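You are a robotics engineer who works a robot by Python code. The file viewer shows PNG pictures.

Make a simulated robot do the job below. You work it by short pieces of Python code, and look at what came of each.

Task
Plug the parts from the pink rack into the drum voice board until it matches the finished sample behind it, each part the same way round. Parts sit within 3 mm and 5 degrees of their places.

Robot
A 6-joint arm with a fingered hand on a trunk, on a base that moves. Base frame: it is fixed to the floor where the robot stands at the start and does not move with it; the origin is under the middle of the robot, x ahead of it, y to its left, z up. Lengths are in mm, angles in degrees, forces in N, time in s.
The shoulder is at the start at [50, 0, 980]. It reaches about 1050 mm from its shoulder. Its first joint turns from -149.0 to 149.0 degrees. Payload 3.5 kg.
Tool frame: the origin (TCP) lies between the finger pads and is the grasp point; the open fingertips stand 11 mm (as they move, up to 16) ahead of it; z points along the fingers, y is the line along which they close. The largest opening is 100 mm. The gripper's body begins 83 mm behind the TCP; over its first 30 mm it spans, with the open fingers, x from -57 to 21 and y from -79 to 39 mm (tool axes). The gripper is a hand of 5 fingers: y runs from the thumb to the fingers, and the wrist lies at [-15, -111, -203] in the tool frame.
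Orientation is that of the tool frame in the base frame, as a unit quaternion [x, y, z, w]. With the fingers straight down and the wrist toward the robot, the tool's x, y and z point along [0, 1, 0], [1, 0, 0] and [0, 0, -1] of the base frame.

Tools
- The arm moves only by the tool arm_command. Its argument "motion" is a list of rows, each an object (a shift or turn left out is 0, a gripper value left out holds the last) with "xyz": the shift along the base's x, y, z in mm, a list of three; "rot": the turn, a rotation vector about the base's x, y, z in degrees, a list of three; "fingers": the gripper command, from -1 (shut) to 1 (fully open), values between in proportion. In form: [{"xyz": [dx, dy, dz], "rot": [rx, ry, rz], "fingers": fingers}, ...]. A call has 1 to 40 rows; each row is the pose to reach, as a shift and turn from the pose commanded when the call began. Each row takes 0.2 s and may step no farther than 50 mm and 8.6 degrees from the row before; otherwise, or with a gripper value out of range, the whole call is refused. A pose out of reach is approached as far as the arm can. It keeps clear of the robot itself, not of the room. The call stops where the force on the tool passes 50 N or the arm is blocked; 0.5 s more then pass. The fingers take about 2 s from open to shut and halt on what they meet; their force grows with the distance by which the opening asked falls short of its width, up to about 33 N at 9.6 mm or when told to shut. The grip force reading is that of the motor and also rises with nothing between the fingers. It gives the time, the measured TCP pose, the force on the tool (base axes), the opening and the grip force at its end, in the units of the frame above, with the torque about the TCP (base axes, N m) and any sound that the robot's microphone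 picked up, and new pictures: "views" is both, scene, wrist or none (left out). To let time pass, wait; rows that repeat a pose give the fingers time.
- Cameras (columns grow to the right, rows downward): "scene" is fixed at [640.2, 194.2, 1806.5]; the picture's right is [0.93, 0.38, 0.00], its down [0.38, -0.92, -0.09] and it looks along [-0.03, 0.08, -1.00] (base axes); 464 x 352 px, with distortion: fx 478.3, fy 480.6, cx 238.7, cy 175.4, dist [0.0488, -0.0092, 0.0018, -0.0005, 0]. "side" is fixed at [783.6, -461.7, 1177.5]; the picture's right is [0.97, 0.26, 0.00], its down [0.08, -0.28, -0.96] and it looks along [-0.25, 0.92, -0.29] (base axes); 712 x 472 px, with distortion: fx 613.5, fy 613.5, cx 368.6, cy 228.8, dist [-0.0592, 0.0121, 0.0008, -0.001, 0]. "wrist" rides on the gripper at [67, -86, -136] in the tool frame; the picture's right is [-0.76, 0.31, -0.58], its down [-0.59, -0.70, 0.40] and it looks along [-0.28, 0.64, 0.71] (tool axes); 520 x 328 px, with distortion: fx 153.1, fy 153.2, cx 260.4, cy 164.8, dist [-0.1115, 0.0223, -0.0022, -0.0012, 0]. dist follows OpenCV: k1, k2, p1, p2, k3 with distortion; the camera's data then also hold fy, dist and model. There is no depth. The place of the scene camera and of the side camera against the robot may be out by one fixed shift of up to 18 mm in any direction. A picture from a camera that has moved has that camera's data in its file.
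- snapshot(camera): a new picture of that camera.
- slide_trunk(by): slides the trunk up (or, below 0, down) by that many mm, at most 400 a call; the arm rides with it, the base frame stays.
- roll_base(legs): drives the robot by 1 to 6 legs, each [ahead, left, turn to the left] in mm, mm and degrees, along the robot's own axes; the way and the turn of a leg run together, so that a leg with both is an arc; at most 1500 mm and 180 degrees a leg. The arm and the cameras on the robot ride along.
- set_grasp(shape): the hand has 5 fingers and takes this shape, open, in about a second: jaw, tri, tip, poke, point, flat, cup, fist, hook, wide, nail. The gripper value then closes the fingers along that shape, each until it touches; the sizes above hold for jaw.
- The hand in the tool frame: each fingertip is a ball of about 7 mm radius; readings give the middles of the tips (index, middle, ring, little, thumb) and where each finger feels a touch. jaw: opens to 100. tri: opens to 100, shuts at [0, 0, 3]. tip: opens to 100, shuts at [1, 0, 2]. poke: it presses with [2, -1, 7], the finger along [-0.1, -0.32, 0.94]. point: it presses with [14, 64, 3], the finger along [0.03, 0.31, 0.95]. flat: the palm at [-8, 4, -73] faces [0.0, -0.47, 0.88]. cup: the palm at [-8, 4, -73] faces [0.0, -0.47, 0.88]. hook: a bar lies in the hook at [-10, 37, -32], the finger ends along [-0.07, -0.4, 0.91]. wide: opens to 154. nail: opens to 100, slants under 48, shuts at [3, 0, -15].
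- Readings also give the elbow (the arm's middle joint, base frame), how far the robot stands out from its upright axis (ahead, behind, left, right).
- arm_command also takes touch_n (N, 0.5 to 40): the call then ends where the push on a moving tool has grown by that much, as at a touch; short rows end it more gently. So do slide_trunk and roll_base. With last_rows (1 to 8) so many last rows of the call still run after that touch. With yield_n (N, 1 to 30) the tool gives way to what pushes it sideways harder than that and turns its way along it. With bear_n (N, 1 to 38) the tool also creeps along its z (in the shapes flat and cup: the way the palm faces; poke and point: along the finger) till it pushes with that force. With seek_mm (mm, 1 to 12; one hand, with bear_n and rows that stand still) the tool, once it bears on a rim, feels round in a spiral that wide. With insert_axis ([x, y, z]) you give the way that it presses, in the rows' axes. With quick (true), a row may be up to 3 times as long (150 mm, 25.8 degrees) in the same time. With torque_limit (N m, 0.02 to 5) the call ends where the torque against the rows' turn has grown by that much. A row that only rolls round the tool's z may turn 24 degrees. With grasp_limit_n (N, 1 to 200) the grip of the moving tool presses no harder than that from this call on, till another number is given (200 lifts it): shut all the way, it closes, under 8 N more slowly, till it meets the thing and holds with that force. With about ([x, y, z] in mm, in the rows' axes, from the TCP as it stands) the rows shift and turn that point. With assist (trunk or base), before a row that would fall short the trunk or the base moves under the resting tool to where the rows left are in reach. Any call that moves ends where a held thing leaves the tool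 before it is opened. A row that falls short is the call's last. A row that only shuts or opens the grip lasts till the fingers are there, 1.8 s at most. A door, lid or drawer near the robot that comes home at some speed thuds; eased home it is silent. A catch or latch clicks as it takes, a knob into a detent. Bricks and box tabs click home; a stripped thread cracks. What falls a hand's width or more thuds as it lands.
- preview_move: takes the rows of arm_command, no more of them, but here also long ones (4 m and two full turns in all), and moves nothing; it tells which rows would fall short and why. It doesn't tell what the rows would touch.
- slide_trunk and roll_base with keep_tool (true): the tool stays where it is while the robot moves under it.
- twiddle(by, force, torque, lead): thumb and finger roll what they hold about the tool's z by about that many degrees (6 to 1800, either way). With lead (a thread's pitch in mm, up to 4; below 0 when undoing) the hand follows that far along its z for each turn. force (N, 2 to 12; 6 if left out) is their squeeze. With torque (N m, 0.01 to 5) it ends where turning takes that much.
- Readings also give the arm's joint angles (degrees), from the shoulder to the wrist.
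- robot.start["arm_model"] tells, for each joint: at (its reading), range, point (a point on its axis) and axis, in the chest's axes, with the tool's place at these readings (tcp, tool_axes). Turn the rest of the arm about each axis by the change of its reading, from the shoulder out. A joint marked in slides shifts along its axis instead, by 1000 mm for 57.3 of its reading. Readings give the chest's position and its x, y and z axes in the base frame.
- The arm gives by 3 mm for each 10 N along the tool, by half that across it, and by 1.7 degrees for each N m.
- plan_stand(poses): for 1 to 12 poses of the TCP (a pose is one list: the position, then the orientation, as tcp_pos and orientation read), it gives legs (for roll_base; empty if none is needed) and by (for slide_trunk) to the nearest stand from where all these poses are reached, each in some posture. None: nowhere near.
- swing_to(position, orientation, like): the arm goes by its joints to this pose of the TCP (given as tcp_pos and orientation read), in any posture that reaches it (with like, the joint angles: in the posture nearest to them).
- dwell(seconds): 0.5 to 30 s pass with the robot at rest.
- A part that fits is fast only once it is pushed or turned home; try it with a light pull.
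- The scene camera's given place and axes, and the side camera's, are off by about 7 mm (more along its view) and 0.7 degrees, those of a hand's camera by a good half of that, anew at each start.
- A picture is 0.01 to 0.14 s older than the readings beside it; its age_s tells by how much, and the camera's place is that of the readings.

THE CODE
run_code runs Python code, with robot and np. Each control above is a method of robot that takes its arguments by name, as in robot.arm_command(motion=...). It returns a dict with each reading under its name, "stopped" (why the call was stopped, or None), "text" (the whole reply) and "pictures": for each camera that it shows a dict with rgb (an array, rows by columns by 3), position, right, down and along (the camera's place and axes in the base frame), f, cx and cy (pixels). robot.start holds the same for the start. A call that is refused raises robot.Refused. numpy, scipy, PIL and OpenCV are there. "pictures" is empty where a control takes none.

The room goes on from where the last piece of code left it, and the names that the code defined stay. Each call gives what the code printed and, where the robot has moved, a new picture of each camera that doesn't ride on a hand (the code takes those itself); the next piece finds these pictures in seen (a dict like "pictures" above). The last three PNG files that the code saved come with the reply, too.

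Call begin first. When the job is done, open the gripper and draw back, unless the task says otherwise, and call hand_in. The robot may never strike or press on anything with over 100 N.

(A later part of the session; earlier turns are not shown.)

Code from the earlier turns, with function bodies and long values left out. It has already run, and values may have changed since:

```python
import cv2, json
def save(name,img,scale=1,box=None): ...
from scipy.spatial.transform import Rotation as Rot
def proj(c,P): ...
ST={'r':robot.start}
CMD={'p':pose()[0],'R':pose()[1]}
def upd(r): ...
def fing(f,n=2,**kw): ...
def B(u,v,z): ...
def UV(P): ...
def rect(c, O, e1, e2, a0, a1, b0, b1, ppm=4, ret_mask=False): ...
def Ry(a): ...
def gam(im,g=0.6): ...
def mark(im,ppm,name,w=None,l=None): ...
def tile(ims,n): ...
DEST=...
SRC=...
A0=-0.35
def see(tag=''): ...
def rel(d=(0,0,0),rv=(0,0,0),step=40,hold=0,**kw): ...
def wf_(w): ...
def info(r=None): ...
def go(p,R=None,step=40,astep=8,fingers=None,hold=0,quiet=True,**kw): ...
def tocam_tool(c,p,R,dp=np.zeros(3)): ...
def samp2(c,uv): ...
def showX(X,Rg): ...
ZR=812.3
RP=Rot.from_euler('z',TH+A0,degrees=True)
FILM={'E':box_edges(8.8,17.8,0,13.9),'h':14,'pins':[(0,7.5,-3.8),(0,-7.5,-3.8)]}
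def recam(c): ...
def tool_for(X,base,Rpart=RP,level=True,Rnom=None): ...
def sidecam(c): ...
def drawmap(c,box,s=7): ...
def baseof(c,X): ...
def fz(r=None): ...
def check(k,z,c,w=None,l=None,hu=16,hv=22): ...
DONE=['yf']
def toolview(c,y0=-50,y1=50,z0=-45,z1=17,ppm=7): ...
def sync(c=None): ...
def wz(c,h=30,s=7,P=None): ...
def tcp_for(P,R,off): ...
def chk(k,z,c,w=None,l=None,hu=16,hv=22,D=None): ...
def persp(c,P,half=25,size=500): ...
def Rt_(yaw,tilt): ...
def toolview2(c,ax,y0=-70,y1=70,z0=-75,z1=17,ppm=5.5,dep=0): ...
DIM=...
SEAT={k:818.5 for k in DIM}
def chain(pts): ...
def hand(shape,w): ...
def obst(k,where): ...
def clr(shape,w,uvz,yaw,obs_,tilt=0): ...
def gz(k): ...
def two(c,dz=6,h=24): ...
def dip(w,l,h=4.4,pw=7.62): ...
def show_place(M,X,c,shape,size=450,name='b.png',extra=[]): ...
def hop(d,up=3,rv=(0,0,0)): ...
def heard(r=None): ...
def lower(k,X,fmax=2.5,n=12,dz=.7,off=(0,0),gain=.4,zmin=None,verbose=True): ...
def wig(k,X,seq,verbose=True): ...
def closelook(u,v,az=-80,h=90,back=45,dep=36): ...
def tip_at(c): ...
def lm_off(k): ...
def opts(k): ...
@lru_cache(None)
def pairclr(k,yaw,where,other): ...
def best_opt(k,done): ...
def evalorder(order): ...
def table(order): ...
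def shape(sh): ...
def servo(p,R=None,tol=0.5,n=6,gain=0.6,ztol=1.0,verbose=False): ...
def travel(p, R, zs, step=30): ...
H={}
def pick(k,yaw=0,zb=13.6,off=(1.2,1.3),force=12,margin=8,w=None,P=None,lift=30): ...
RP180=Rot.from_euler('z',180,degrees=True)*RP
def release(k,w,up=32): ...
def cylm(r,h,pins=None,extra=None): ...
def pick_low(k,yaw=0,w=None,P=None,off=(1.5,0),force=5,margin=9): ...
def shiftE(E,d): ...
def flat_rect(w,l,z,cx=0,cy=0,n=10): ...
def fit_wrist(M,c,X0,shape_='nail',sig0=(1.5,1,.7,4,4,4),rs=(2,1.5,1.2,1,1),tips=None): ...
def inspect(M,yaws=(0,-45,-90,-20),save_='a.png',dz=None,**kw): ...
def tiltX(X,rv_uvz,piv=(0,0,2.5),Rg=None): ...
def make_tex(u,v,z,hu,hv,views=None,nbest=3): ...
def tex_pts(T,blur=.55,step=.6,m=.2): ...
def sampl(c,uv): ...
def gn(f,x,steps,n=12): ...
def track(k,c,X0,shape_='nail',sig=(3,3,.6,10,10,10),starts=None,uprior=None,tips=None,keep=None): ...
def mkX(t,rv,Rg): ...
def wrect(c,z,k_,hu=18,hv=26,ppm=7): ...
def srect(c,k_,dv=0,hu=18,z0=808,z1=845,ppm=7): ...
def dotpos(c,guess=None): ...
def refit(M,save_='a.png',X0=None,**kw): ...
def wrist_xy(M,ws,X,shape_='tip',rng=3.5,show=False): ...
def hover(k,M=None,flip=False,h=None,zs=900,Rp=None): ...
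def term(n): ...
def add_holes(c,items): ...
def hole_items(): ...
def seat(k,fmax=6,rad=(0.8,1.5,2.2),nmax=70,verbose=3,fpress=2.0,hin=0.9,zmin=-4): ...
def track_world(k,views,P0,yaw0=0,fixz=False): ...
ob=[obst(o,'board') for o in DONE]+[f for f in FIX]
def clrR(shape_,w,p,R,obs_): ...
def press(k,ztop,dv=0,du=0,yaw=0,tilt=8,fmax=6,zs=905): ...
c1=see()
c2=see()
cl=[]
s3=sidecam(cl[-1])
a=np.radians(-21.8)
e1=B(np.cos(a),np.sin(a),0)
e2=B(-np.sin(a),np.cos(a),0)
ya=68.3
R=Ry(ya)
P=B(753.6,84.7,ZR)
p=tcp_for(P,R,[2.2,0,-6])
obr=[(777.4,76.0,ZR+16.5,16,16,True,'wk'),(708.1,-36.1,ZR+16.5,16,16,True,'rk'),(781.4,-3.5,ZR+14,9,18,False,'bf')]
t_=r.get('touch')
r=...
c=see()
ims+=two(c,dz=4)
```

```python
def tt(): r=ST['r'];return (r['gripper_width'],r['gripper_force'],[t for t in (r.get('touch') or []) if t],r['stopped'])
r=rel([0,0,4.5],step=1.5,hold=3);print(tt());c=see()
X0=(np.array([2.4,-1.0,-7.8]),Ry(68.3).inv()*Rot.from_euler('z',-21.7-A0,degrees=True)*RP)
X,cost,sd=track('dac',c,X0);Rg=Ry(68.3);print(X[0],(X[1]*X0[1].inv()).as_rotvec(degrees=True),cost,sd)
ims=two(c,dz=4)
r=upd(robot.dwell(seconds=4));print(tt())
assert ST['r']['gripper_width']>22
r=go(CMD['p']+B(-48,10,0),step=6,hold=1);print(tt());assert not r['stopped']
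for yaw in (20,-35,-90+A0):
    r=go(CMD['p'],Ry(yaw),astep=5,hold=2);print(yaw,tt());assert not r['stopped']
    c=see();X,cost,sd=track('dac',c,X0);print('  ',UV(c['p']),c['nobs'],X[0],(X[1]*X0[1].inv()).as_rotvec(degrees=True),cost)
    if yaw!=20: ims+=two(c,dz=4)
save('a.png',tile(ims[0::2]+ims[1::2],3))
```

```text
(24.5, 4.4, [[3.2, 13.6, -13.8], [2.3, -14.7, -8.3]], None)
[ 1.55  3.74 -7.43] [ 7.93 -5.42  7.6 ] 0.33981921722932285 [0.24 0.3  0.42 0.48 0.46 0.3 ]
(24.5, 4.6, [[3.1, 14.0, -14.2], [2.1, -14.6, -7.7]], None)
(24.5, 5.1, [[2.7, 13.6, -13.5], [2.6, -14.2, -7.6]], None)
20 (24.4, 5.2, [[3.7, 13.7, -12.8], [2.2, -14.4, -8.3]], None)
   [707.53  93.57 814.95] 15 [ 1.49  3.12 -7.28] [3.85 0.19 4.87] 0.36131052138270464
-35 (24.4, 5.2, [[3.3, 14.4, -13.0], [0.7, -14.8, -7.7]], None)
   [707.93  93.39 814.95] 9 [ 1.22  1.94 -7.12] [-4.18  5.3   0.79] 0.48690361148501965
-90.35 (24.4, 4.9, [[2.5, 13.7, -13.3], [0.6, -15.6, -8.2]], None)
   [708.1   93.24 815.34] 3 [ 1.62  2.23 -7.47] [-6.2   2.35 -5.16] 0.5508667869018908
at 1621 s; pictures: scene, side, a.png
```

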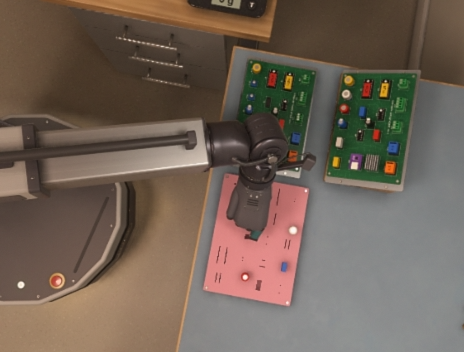

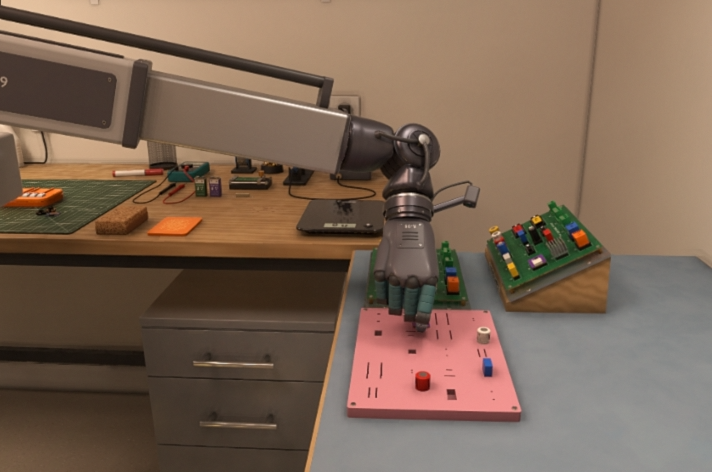

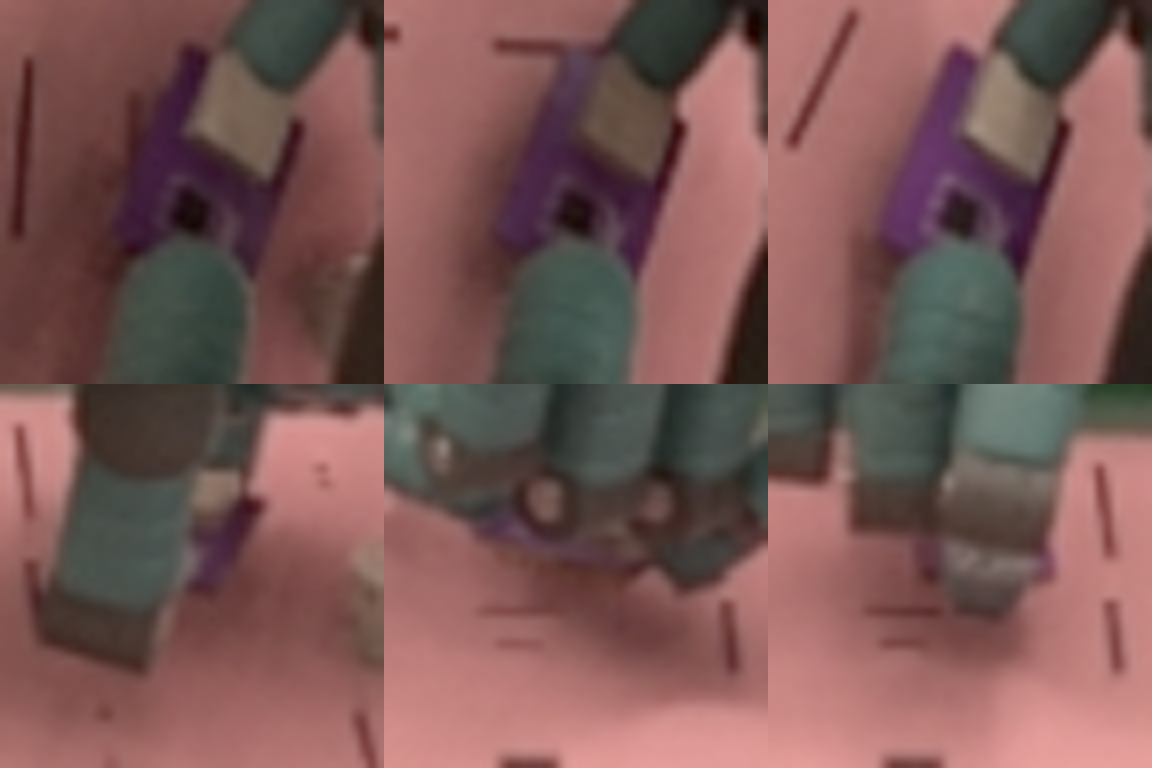

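```python
def boxl(x0,x1,y0,y1,z0,z1):
    L=[]
    for z in {z0,z1}:
        q=[(x0,y0,z),(x1,y0,z),(x1,y1,z),(x0,y1,z)];L+=[(q[i],q[(i+1)%4]) for i in range(4)]
    if z0!=z1: L+=[((x,y,z0),(x,y,z1)) for x in(x0,x1) for y in(y0,y1)]
    return L
DACL=boxl(-11,11,-15,15,1.6,1.6)+boxl(-6.3,6.3,1.7,15,1.6,5.1)+boxl(-4,2,-10.4,-4.2,2.6,2.6)
def wire(c,t,R,L,ctr=None,half=22,size=700,col=(0,255,255)):
    ctr=t if ctr is None else ctr
    h=int(half*c['f']/np.linalg.norm(ctr-c['position']));s=size/(2*h)
    x,y=np.round(proj(c,ctr)[0]).astype(int);im=cv2.getRectSubPix(c['rgb'],(2*h,2*h),(float(x)-.5,float(y)-.5));im=gam(cv2.resize(im,(size,size),interpolation=cv2.INTER_CUBIC),.6)
    for a,b in L:
        for q in proj(c,R.apply(np.linspace(a,b,9))+t): cv2.circle(im,tuple(np.round((q-[x-h,y-h]+.5)*s-.5).astype(int).tolist()),1,col,-1)
    return im
c=see();ct=tocam_tool(c,c['p'],c['R'])
X0=(np.array([2.2,-.6,-8.3]),X0[1]);print(X0[1].as_matrix().round(2))
save('a.png',np.hstack([wire(ct,*X0,DACL,half=30),wire(ct,*X0,[],half=30)]))
print(FILM.keys())
```

```text
[[-1. -0.  0.]
 [ 0.  1. -0.]
 [ 0.  0. -1.]]
dict_keys(['E', 'h', 'pins'])
at 1621 s; pictures: a.png
```

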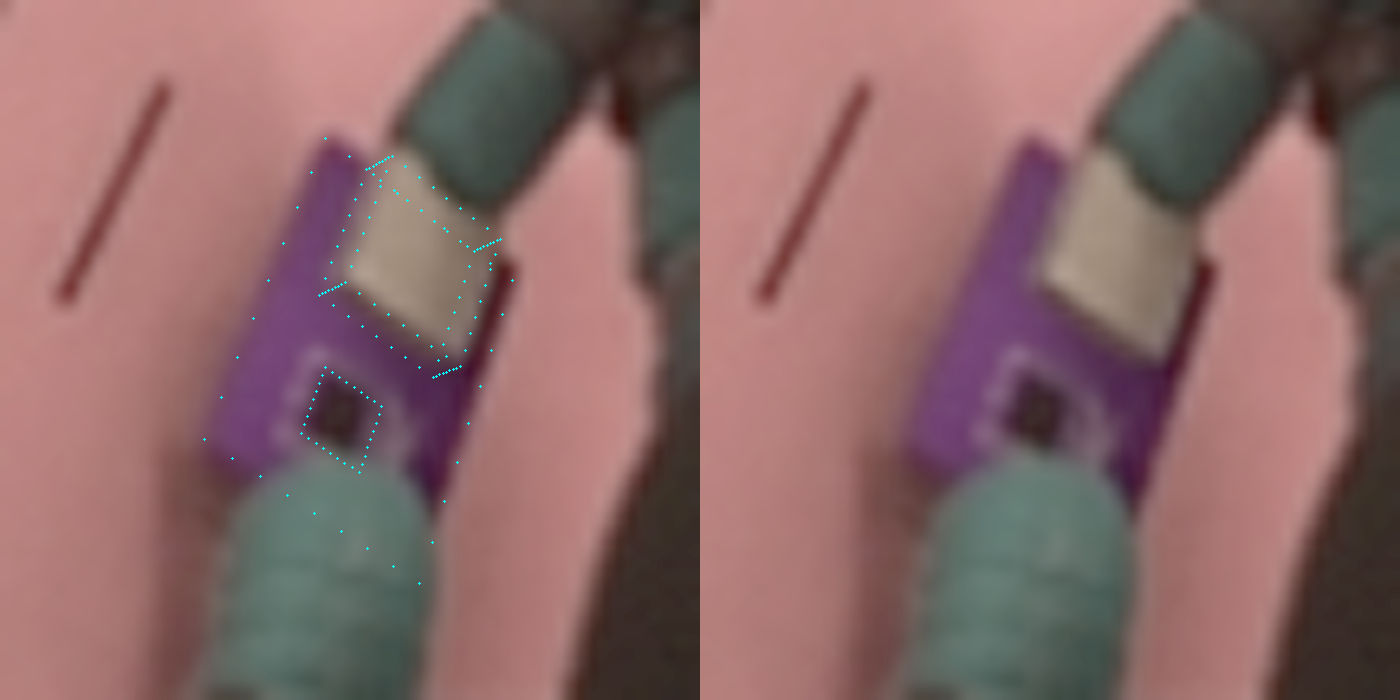

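```python
k='dac';X=(np.array([2.3,-.1,-8.3]),X0[1]);H.update(k=k,X=X,X0=X,yaw=-90)
Rp=Rot.from_rotvec(B(4.5,0,0),degrees=True)*RP180
p,R=tool_for(X,B(*DEST[k],SEAT[k]+7.5),Rp);print((R*Ry(A0-90).inv()).as_rotvec(degrees=True))
print([ (h,clrR('nail',24,p+[0,0,h-7.5],R,ob)) for h in (14,7.5,4,3,2)])
print('path',min(clrR('nail',24,p+[0,0,10]+B(0,-d,0),R,ob) for d in range(0,120,5)))
r=go(np.r_[CMD['p'][:2],p[2]+10],R,step=5,astep=3,hold=1);print(tt());assert not r['stopped']
r=go(p+[0,0,10]+B(0,-60,0),R,step=8,hold=1);print(tt());assert not r['stopped']
r=go(p+[0,0,10],R,step=5,hold=2,touch_n=3);print(tt());assert not r['stopped']
c=see();sync(c);print(c['nobs']);go(p+[0,0,2],R,step=3,hold=2);c=servo(p,R,tol=.45,n=5,gain=.5)
print('hover',baseof(c,X)-[*DEST[k],SEAT[k]],c['nobs'],fz(),tt())
ct=tocam_tool(c,c['p'],c['R']);s_=sidecam(c)
SK=boxl(-11,11,-15,15,0,0)
save('a.png',np.hstack([wire(ct,*X,DACL,half=30),wire(c,B(*DEST[k],SEAT[k]),RP180,SK,half=30,col=(255,255,0))]))
save('b.png',wire(s_,c['p']+c['R'].apply(X[0]),c['R']*X[1],DACL[:4],half=35))
```

```text
[ 4.4   0.95 -0.  ]
[(14, (11.2, 'ic_a')), (7.5, (4.8, 'ic_a')), (4, (1.3, 'ic_a')), (3, (0.3, 'ic_a')), (2, (-0.7, 'ic_a'))]
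path (14.7, 'ic_a')
(24.4, 5.0, [[2.5, 13.7, -13.3], [1.3, -14.5, -7.8]], None)
(23.9, 5.5, [[2.6, 14.5, -14.2], [1.4, -14.8, -8.2]], None)
(24.3, 4.8, [[3.3, 13.7, -13.7], [0.9, -15.1, -7.9]], None)
13
hover [0.38 0.4  7.41] 11 [ 0.34 -0.07 -0.06] (24.3, 4.6, [[3.2, 13.8, -13.9], [1.0, -15.0, -8.7]], None)
at 1632 s; pictures: scene, side, a.png, b.png
```

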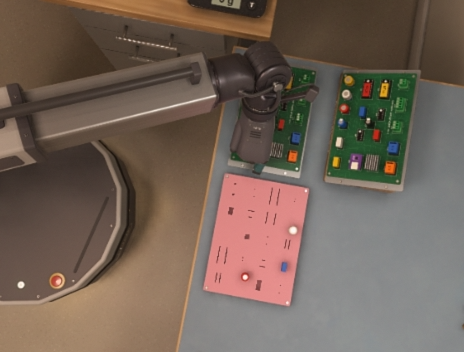

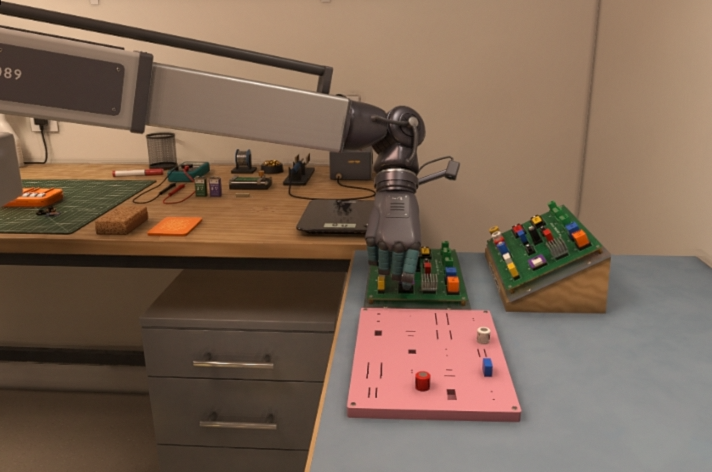

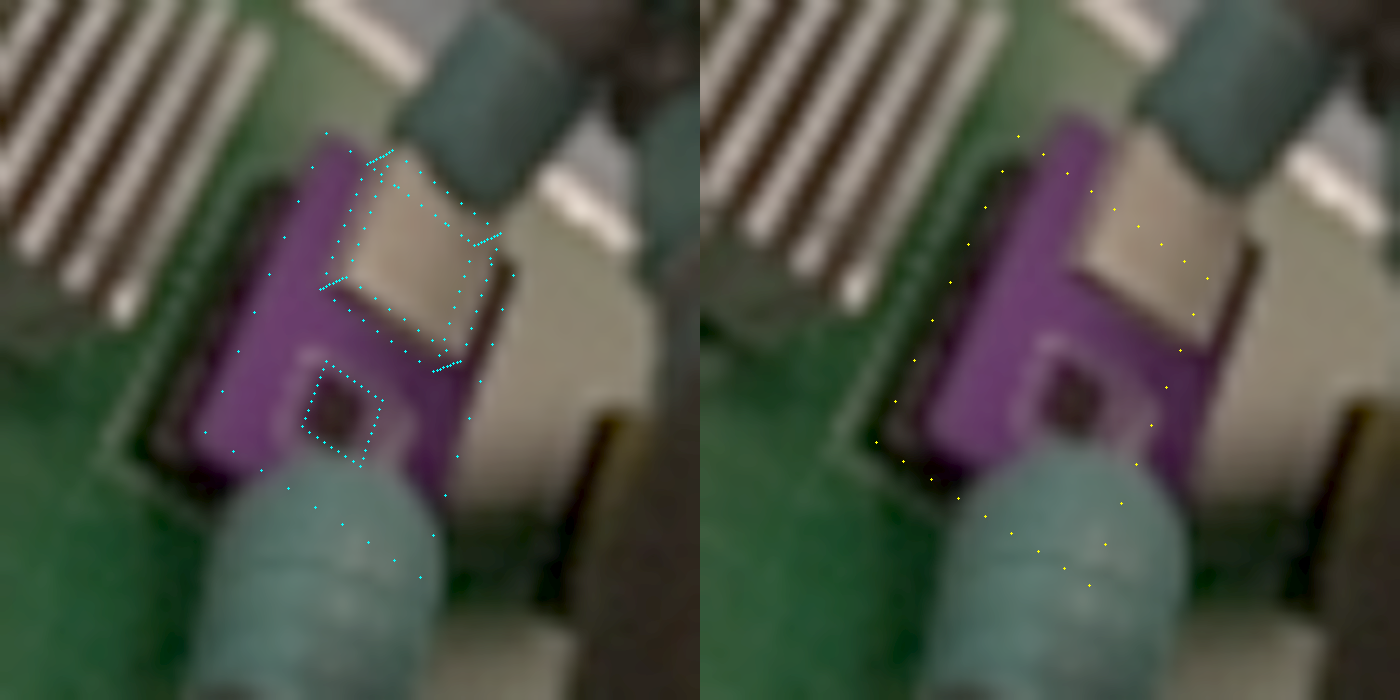

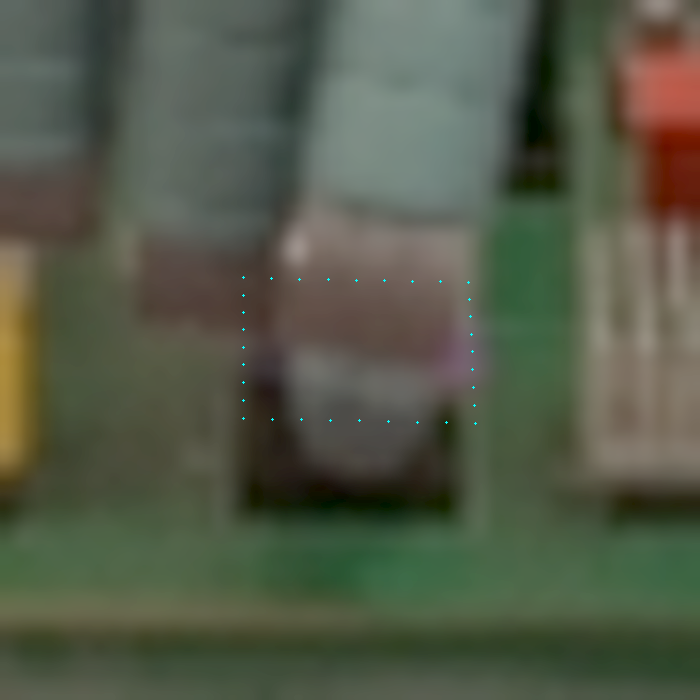

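```python
c,why=lower(k,X,fmax=1.5,n=10,dz=.7,zmin=SEAT[k]+1.0);print(why,tt())
ct=tocam_tool(c,c['p'],c['R']);s_=sidecam(c)
save('a.png',np.hstack([wire(ct,*X,DACL,half=30),wrect(c,818.5,'dac',hu=25,hv=25,ppm=14)]))
save('b.png',wire(s_,c['p']+c['R'].apply(X[0]),c['R']*X[1],DACL[:4],half=35))
```

```text
[-0.01  0.28  6.89] F [-0.2  -0.26  0.01] w 24.3
   [-0.27  0.21  6.61] F [-0.44 -0.07  0.07] w 24.3
   [-0.47  0.17  5.4 ] F [ 0.25 -0.36  0.22] w 24.3
   [-0.46  0.19  5.39] F [ 0.29 -0.05  0.04] w 24.3
   [-0.68  0.17  4.12] F [ 0.44 -0.33 -0.02] w 24.3
   [-0.01  0.2   3.68] F [-0.23  0.02  0.08] w 24.3
   [-0.22  0.13  3.45] F [ 0.17  0.08 -0.19] w 23.9
   [-0.32 -0.33  2.05] F [0.17 1.78 0.32] w 23.9
   [-0.2  -0.32  2.04] F [-0.28  1.33  0.27] w 23.9
   [ 0.08 -0.09  1.37] F [-0.99  0.56  1.35] w 23.9
n (23.9, 4.8, [[1.9, 15.2, -13.0], [-1.4, -15.7, -7.5]], None)
at 1641 s; pictures: scene, side, a.png, b.png
```

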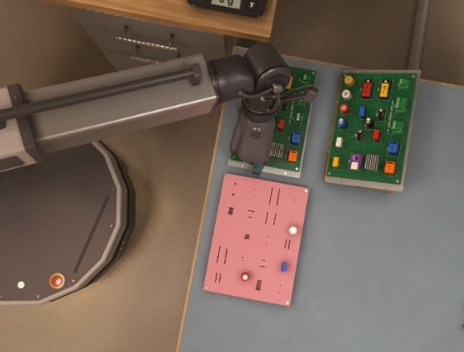

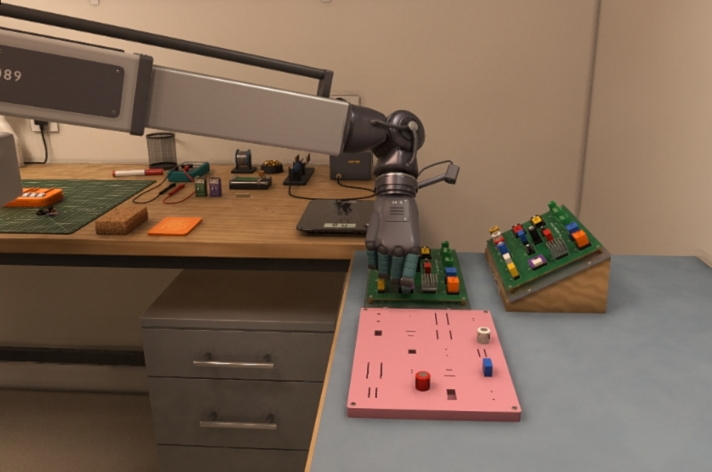

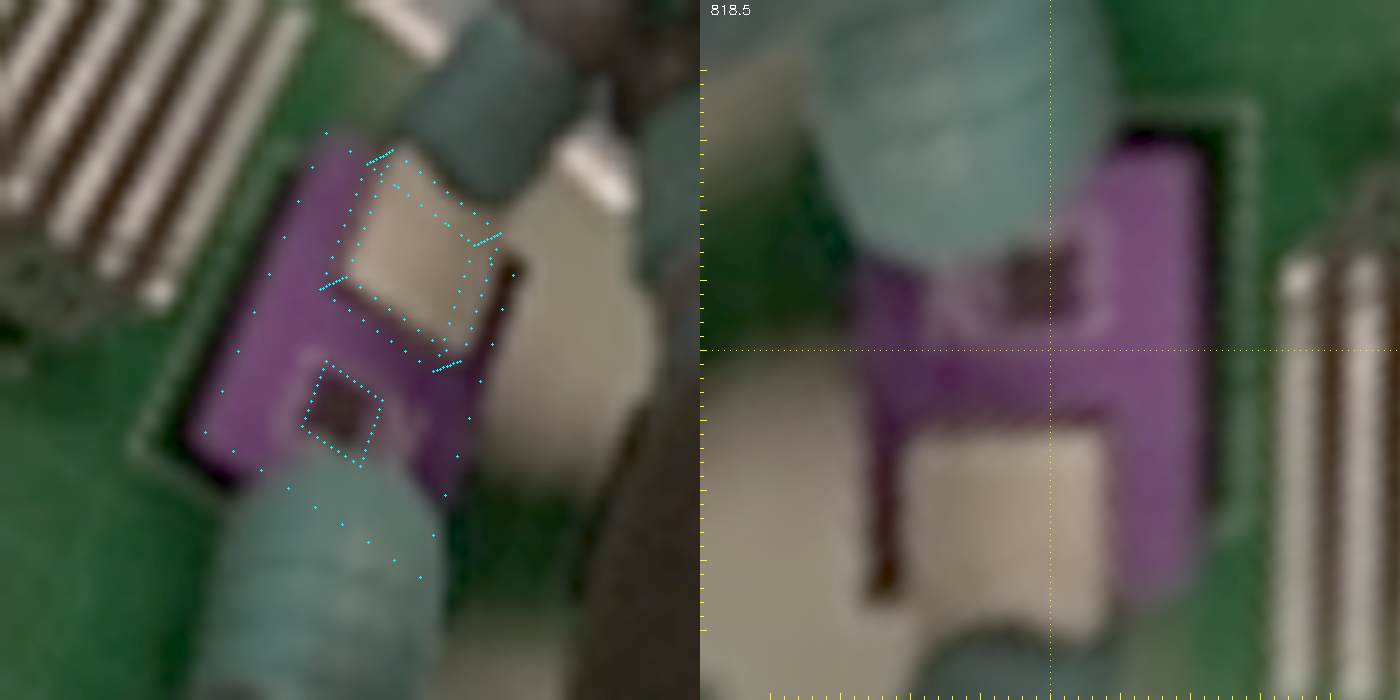

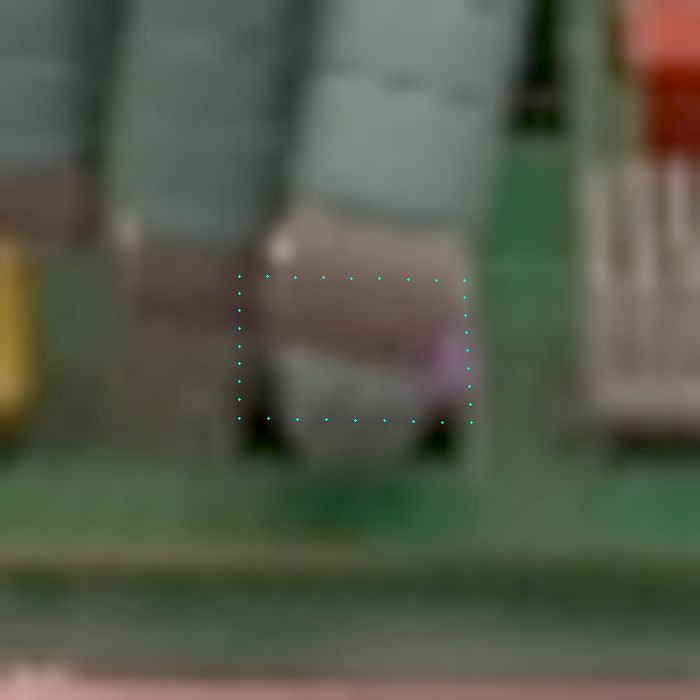

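```python
c,why=wig(k,X,[(0.8,0),(-0.8,0),(-1.6,0),(0,0),(0,0,-.5)]);print(why,tt())
ct=tocam_tool(c,c['p'],c['R'])
save('a.png',np.hstack([wire(ct,*X,DACL,half=30),wrect(c,820.1,'dac',hu=25,hv=25,ppm=14)]))
```

```text
[0.8 0.  0. ] [0.45 0.05 1.25] F [-1.24  0.4   0.08] 23.9
[-0.8  0.   0. ] [-0.45 -0.01  1.11] F [0.9  0.63 0.19] 23.9
[-1.6  0.   0. ] [-0.49 -0.02  1.07] F [0.96 0.68 0.04] 23.9
[0. 0. 0.] [0.15 0.06 1.07] F [-0.64 -0.02  0.08] 23.9
[ 0.   0.  -0.5] [ 0.51 -0.26  0.79] F [-1.88  1.78  0.21] 24.9
 (24.9, 5.3, [[3.2, 14.0, -13.8], [-0.9, -15.2, -7.5]], None)
at 1645 s; pictures: scene, side, a.png
```

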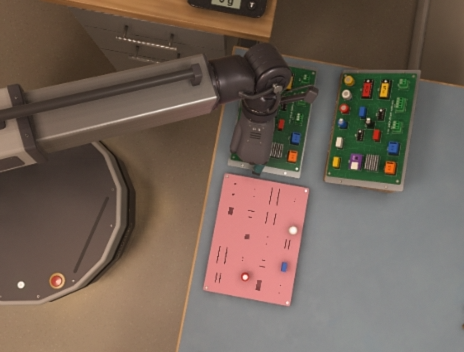

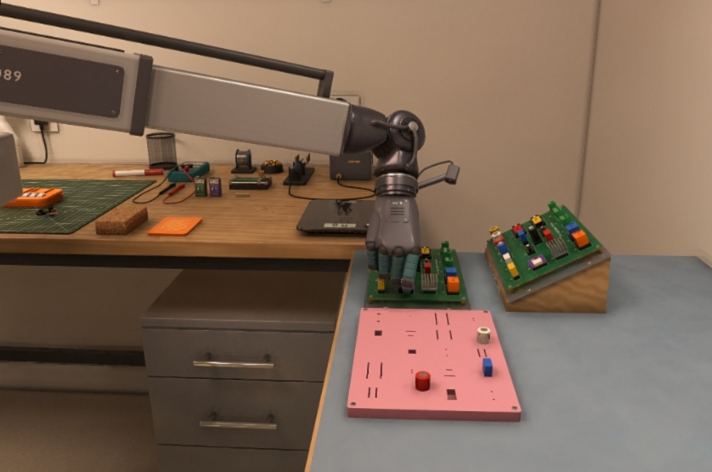

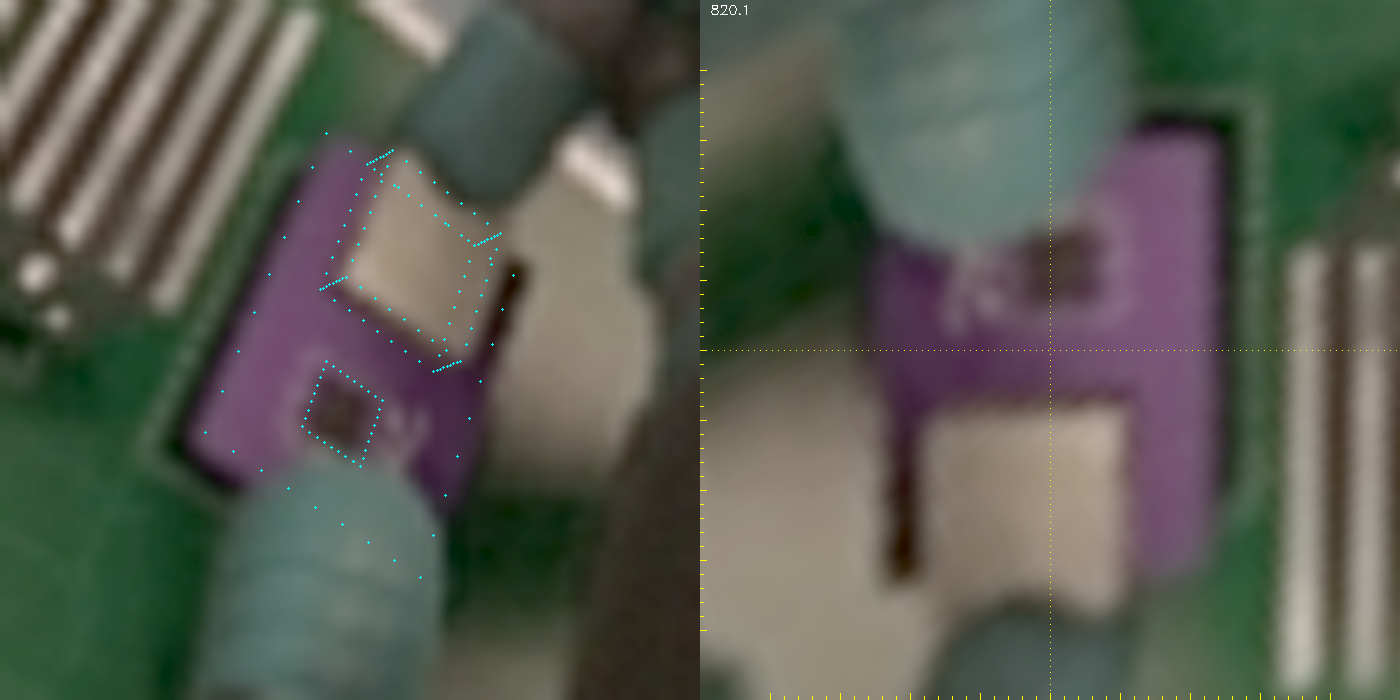

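```python
rel(B(-.6,0.3,0.2),hold=2);print(fz())
for w in (29,33):
    fing(wf_(w),n=3);info()
    if fz()[2]>3: rel([0,0,1],hold=2)
c=see();ims=two(c,dz=6)
r=rel([0,0,6],step=1,touch_n=4);info();c=see();ims+=two(c,dz=0)
r=rel([0,0,28],step=4,touch_n=4);info();c=see()
save('a.png',np.hstack([ims[0],ims[2]]));save('b.png',wrect(c,820.1,'dac',hu=25,hv=25,ppm=12))
```

```text
[-1.01  0.93  0.36]
t 1646.9 p [691.   223.32 810.9 ] F [-0.12 -0.08  0.4 ] w 28.9 gf 0.0 tips [3.3, 20.9, -15.6] [1.3, -23.0, -15.0] ['mean force: [-0.41, 0.26, 0.32]'] 
t 1648.2 p [691.   223.32 810.8 ] F [ 0.03 -0.82 -1.1 ] w 32.9 gf 0.0 tips [3.6, 24.1, -14.9] [2.3, -24.8, -14.5] ['mean force: [-0.07, -0.27, -0.04]'] 
t 1649.7 p [690.25 225.53 817.2 ] F [-0.3  -0.45  1.1 ] w 32.9 gf 0.1 tips [3.6, 24.1, -14.9] [2.3, -24.8, -14.5] [] 
t 1651.5 p [691.97 224.03 844.9 ] F [-0.14 -0.17  0.2 ] w 32.9 gf 0.0 tips [3.6, 24.1, -14.9] [2.3, -24.8, -14.5] []
at 1652 s; pictures: scene, side, a.png, b.png
```

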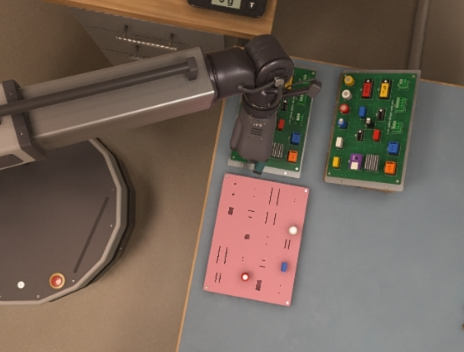

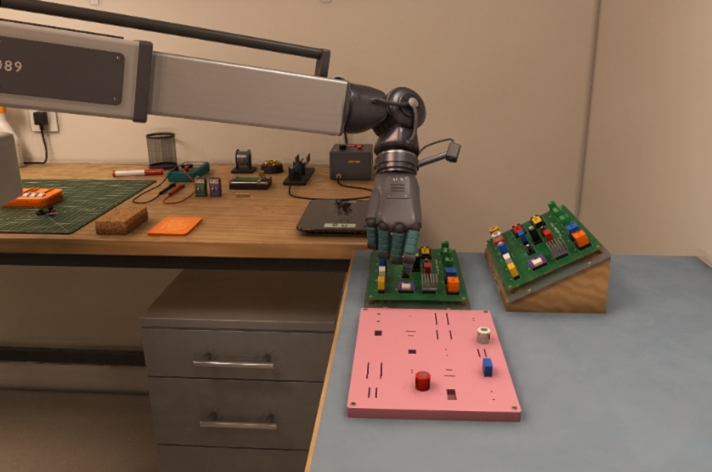

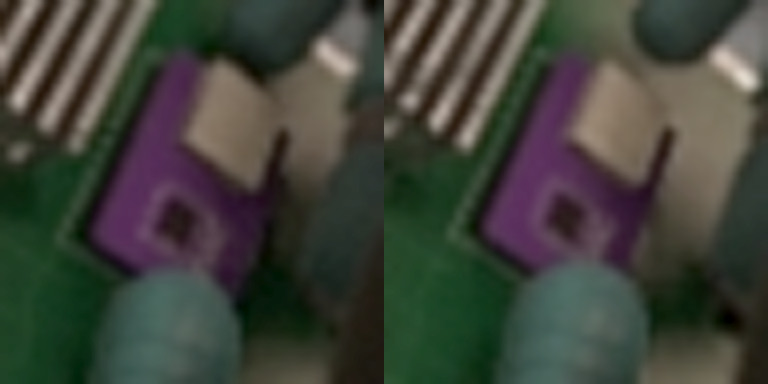

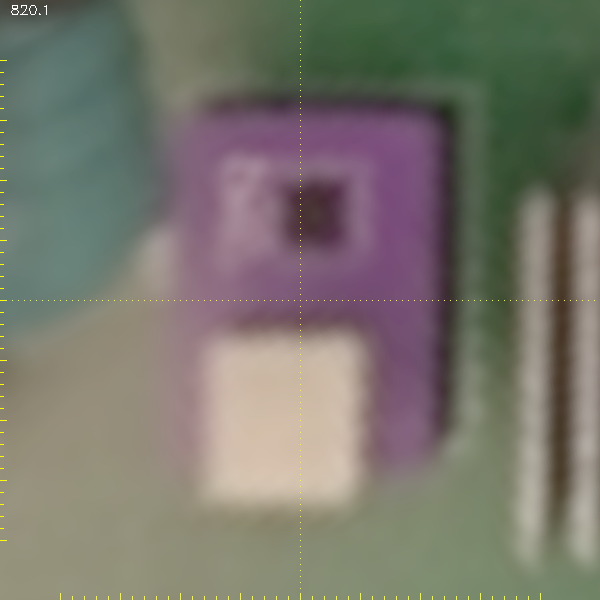

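```python
ok=press('dac',823.9,dv=-3.5);print(ok)
if ok and 'dac' not in DONE: DONE.append('dac')
c=see();save('b.png',wrect(c,820.1,'dac',hu=25,hv=25,ppm=12))
```

```text
>> heard: snap
dac tip [-0.16 -2.9  -1.38] F [-0.84  0.24  5.05] touch [[14.0, 63.2, 1.6], None, None, None, None] snap
True
at 1677 s; pictures: scene, side, b.png
```

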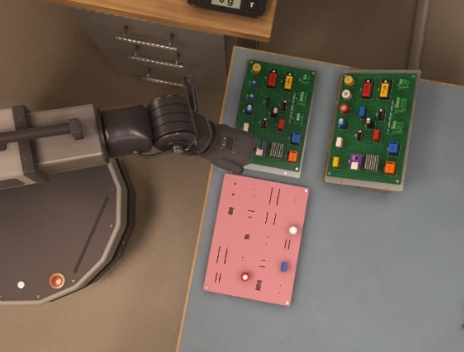

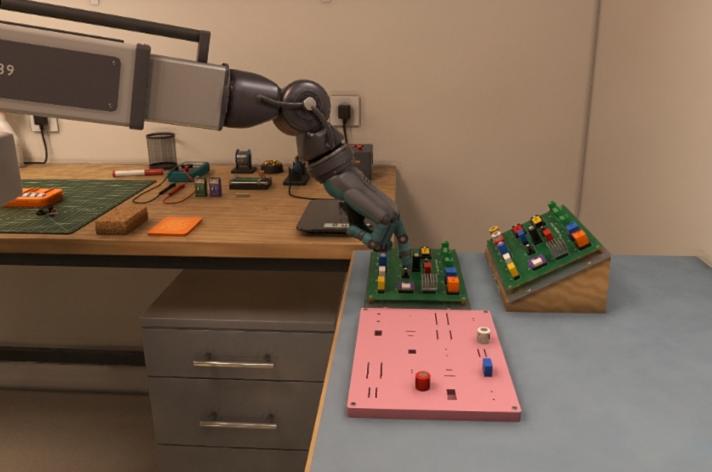

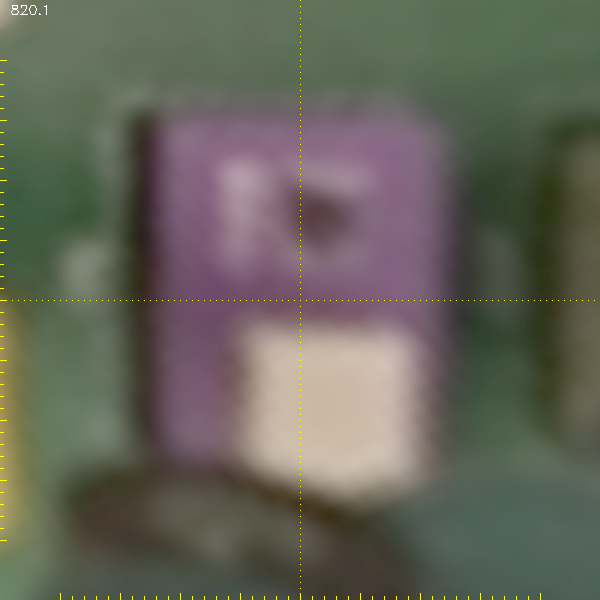

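```python
go(np.r_[CMD['p'][:2],930],step=15);go(B(720,20,940),Ry(A0),step=30,astep=7,hold=1);shape('tip');fing(wf_(24),n=2)
vs=[]
for P,yaw in((B(760,-20,885),0),(B(770,60,885),-60),(B(770,-10,885),50)):
    go(P,Ry(A0+yaw),step=25,astep=7,hold=2);c=see();vs.append(c);print(c['nobs'])
SRC['wk']=(777.4,76.0)
ims=[]
for k_,z in(('bf',ZR+14),('wk',ZR+16),('rk',ZR+16)):
    ims+=[chk(k_,z,c,DIM[k_][0],DIM[k_][1],hu=16,hv=16) for c in vs]
save('a.png',tile(ims,3));print({k_:DIM[k_] for k_ in('bf','wk','rk')})
```

```text
18
7
18
{'bf': (9, 18, 14), 'wk': (16, 16, 16), 'rk': (16, 16, 16)}
at 1691 s; pictures: scene, side, a.png
```

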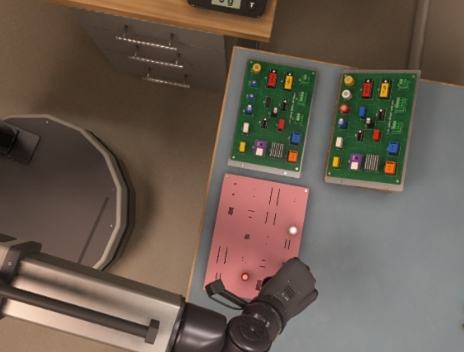

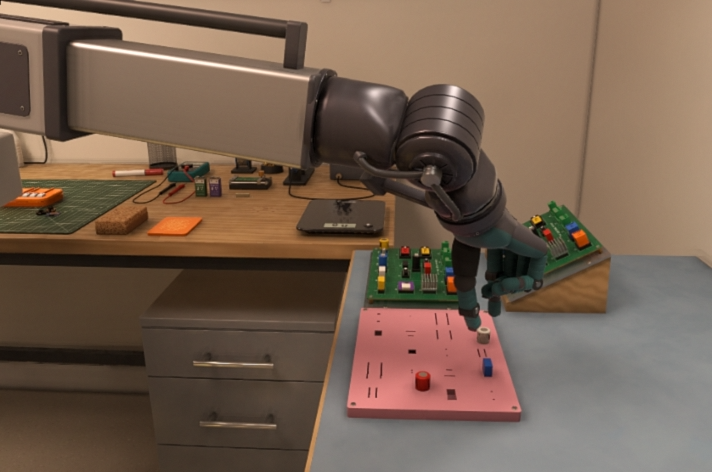

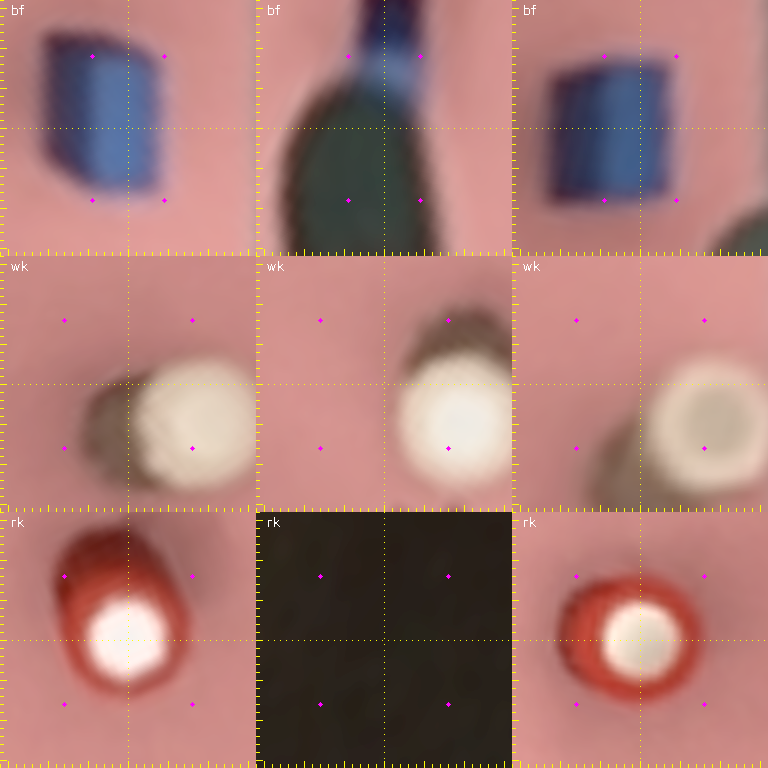

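```python
s0=robot.start['pictures']['scene']['rgb'];s1_=seen['scene']['rgb']
w0=H['cg']
save('b.png',np.hstack([cv2.resize(x[170:310,200:320],None,fx=5,fy=5,interpolation=cv2.INTER_CUBIC) for x in(s0,s1_)]+[cv2.resize(chk('wk',ZR+16,w0,16,16,hu=20,hv=20),(700,700))]))
SRC['wk']=(786.9,71.0)
k='bf';go(B(770,-10,890),Ry(A0),step=25,astep=7);pick(k,zb=13.6,off=(0.6,1.2));inspect(FILM)
```

```text
at [ 0.21 -0.01 -0.25] 11
t 1704.4 p [779.47  -4.42 825.1 ] F [-1.52 -0.39  0.7 ] w 10.9 gf 11.7 tips [1.1, 12.2, 3.3] [1.4, -5.5, 1.8] ['mean force: [-0.22, -0.02, 0.2]', 'touch: [[1.2, 7.5, 2.0], -, -, -, [1.1, -1.1, 2.6]]'] 
lift F [-0.37  0.29 -0.26]
t 1707.7 p [778.19  -3.73 862.  ] F [0.34 0.13 0.5 ] w 7.0 gf 12.1 tips [1.1, 12.2, 3.3] [0.8, -5.1, 1.8] ['touch: [[1.0, 9.1, 2.6], -, -, -, [0.9, -0.4, 2.7]]'] 
base in tool [ 0.82  1.57 13.41] tilt (u,v,z as held upright) [-0.1   0.06  0.25]
base in tool [ 0.92  3.49 13.35] tilt (u,v,z as held upright) [-0.14  4.07  0.08]
sd [0.32 0.28 0.21 0.46 0.3  0.66] view shifts 0.9309452127149048
at 1720 s; pictures: scene, side, b.png, a.png
```

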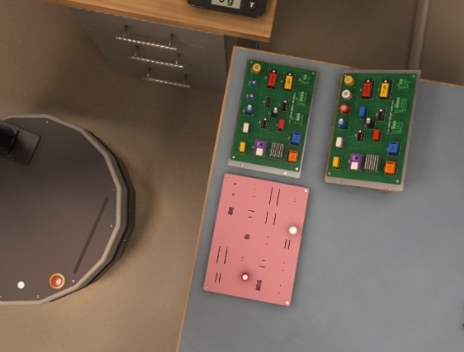

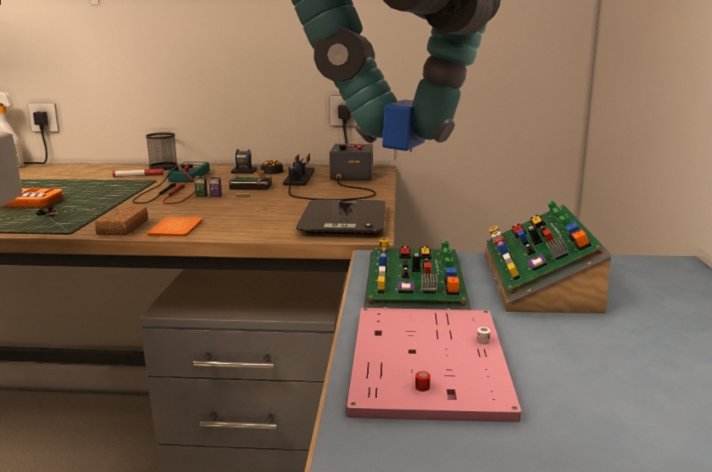

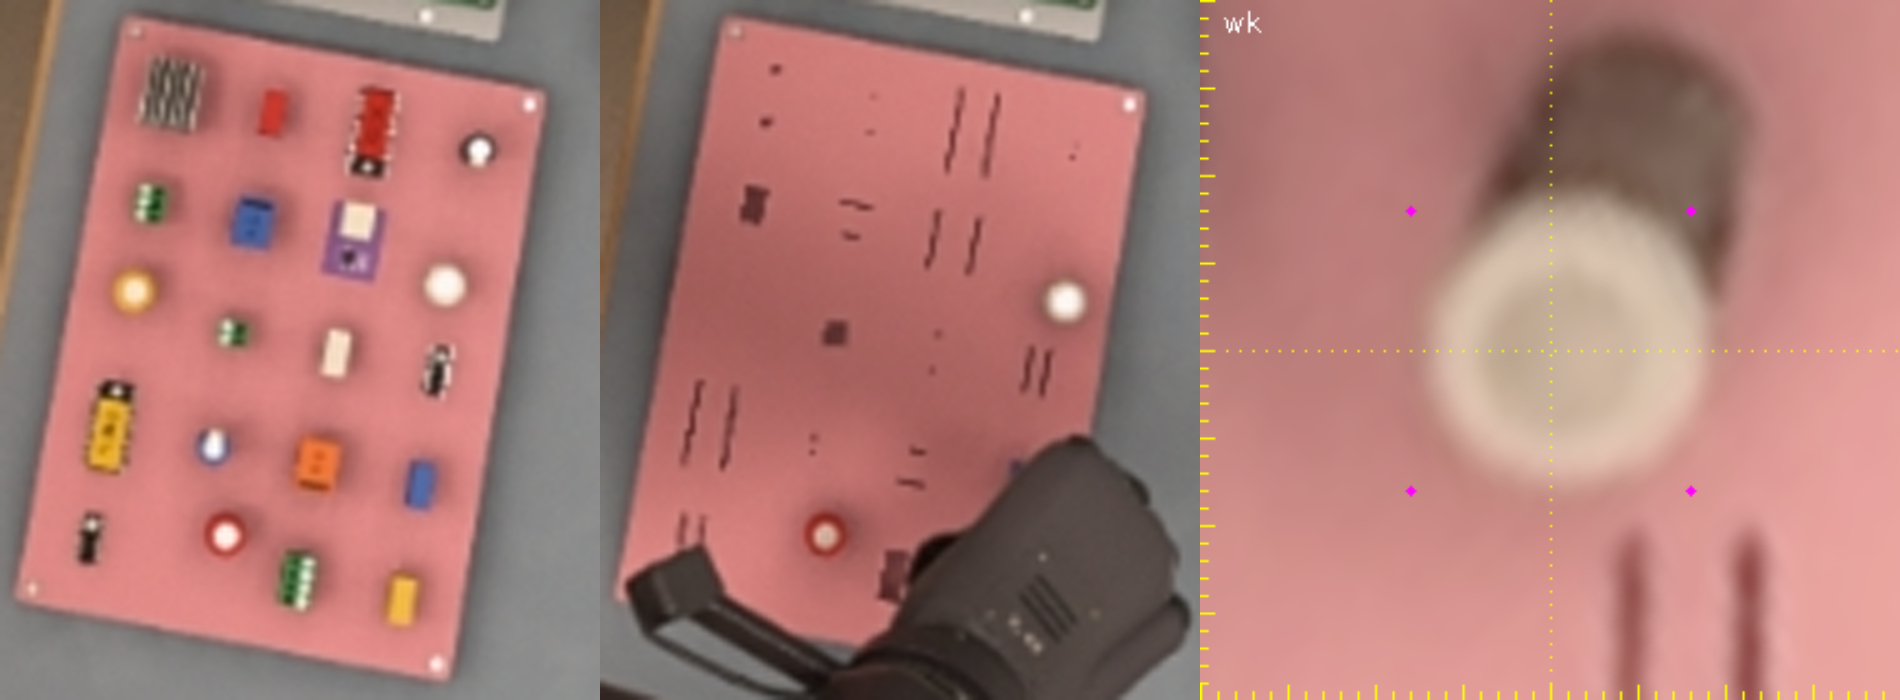

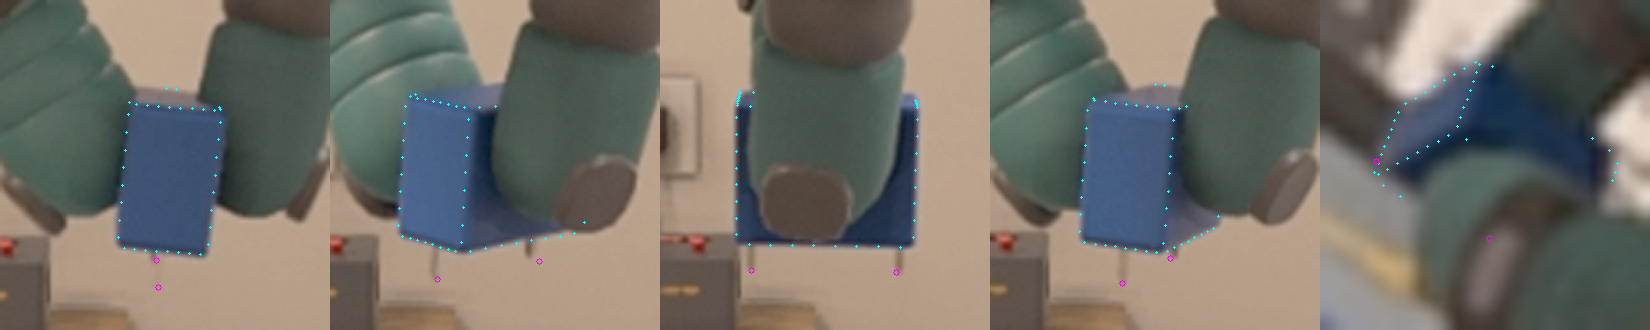

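```python
ob=ob+[obst('kick','board'),obst('dac','board')]
p,R=tool_for(H['X'],B(*DEST[k],SEAT[k]));print('clear',[clrR('tip',w,p,R,ob) for w in(8,15)])
c=hover(k,FILM);c,ok=seat(k);print(ok)
save('a.png',np.hstack(two(c,dz=-8)))
```

```text
clear [(2.7, 'shaft'), (-0.1, 'shaft')]
wrist corr [0.   0.75] [array([0.25, 0.75]), array([0.  , 0.75])] touch [[1.0, 9.4, 2.1], None, None, None, [1.1, 0.1, 3.2]]
hover [-0.13 -0.38  6.69] 12 F [-0.14  0.14 -0.4 ]
   >> heard: snap
in [ 0.16  0.1  -0.32] F [ 0.33 -0.22  0.82]
in [ 0.19  0.1  -0.34] F [ 0.64 -0.09  0.52]
in [ 0.25 -0.15 -0.79] F [ 1.78 -0.93  2.4 ]
steps 11 blocked at None seated [ 0.55 -0.12 -1.15] [-0.39 -0.75  4.87]
True
at 1744 s; pictures: scene, side, a.png
```

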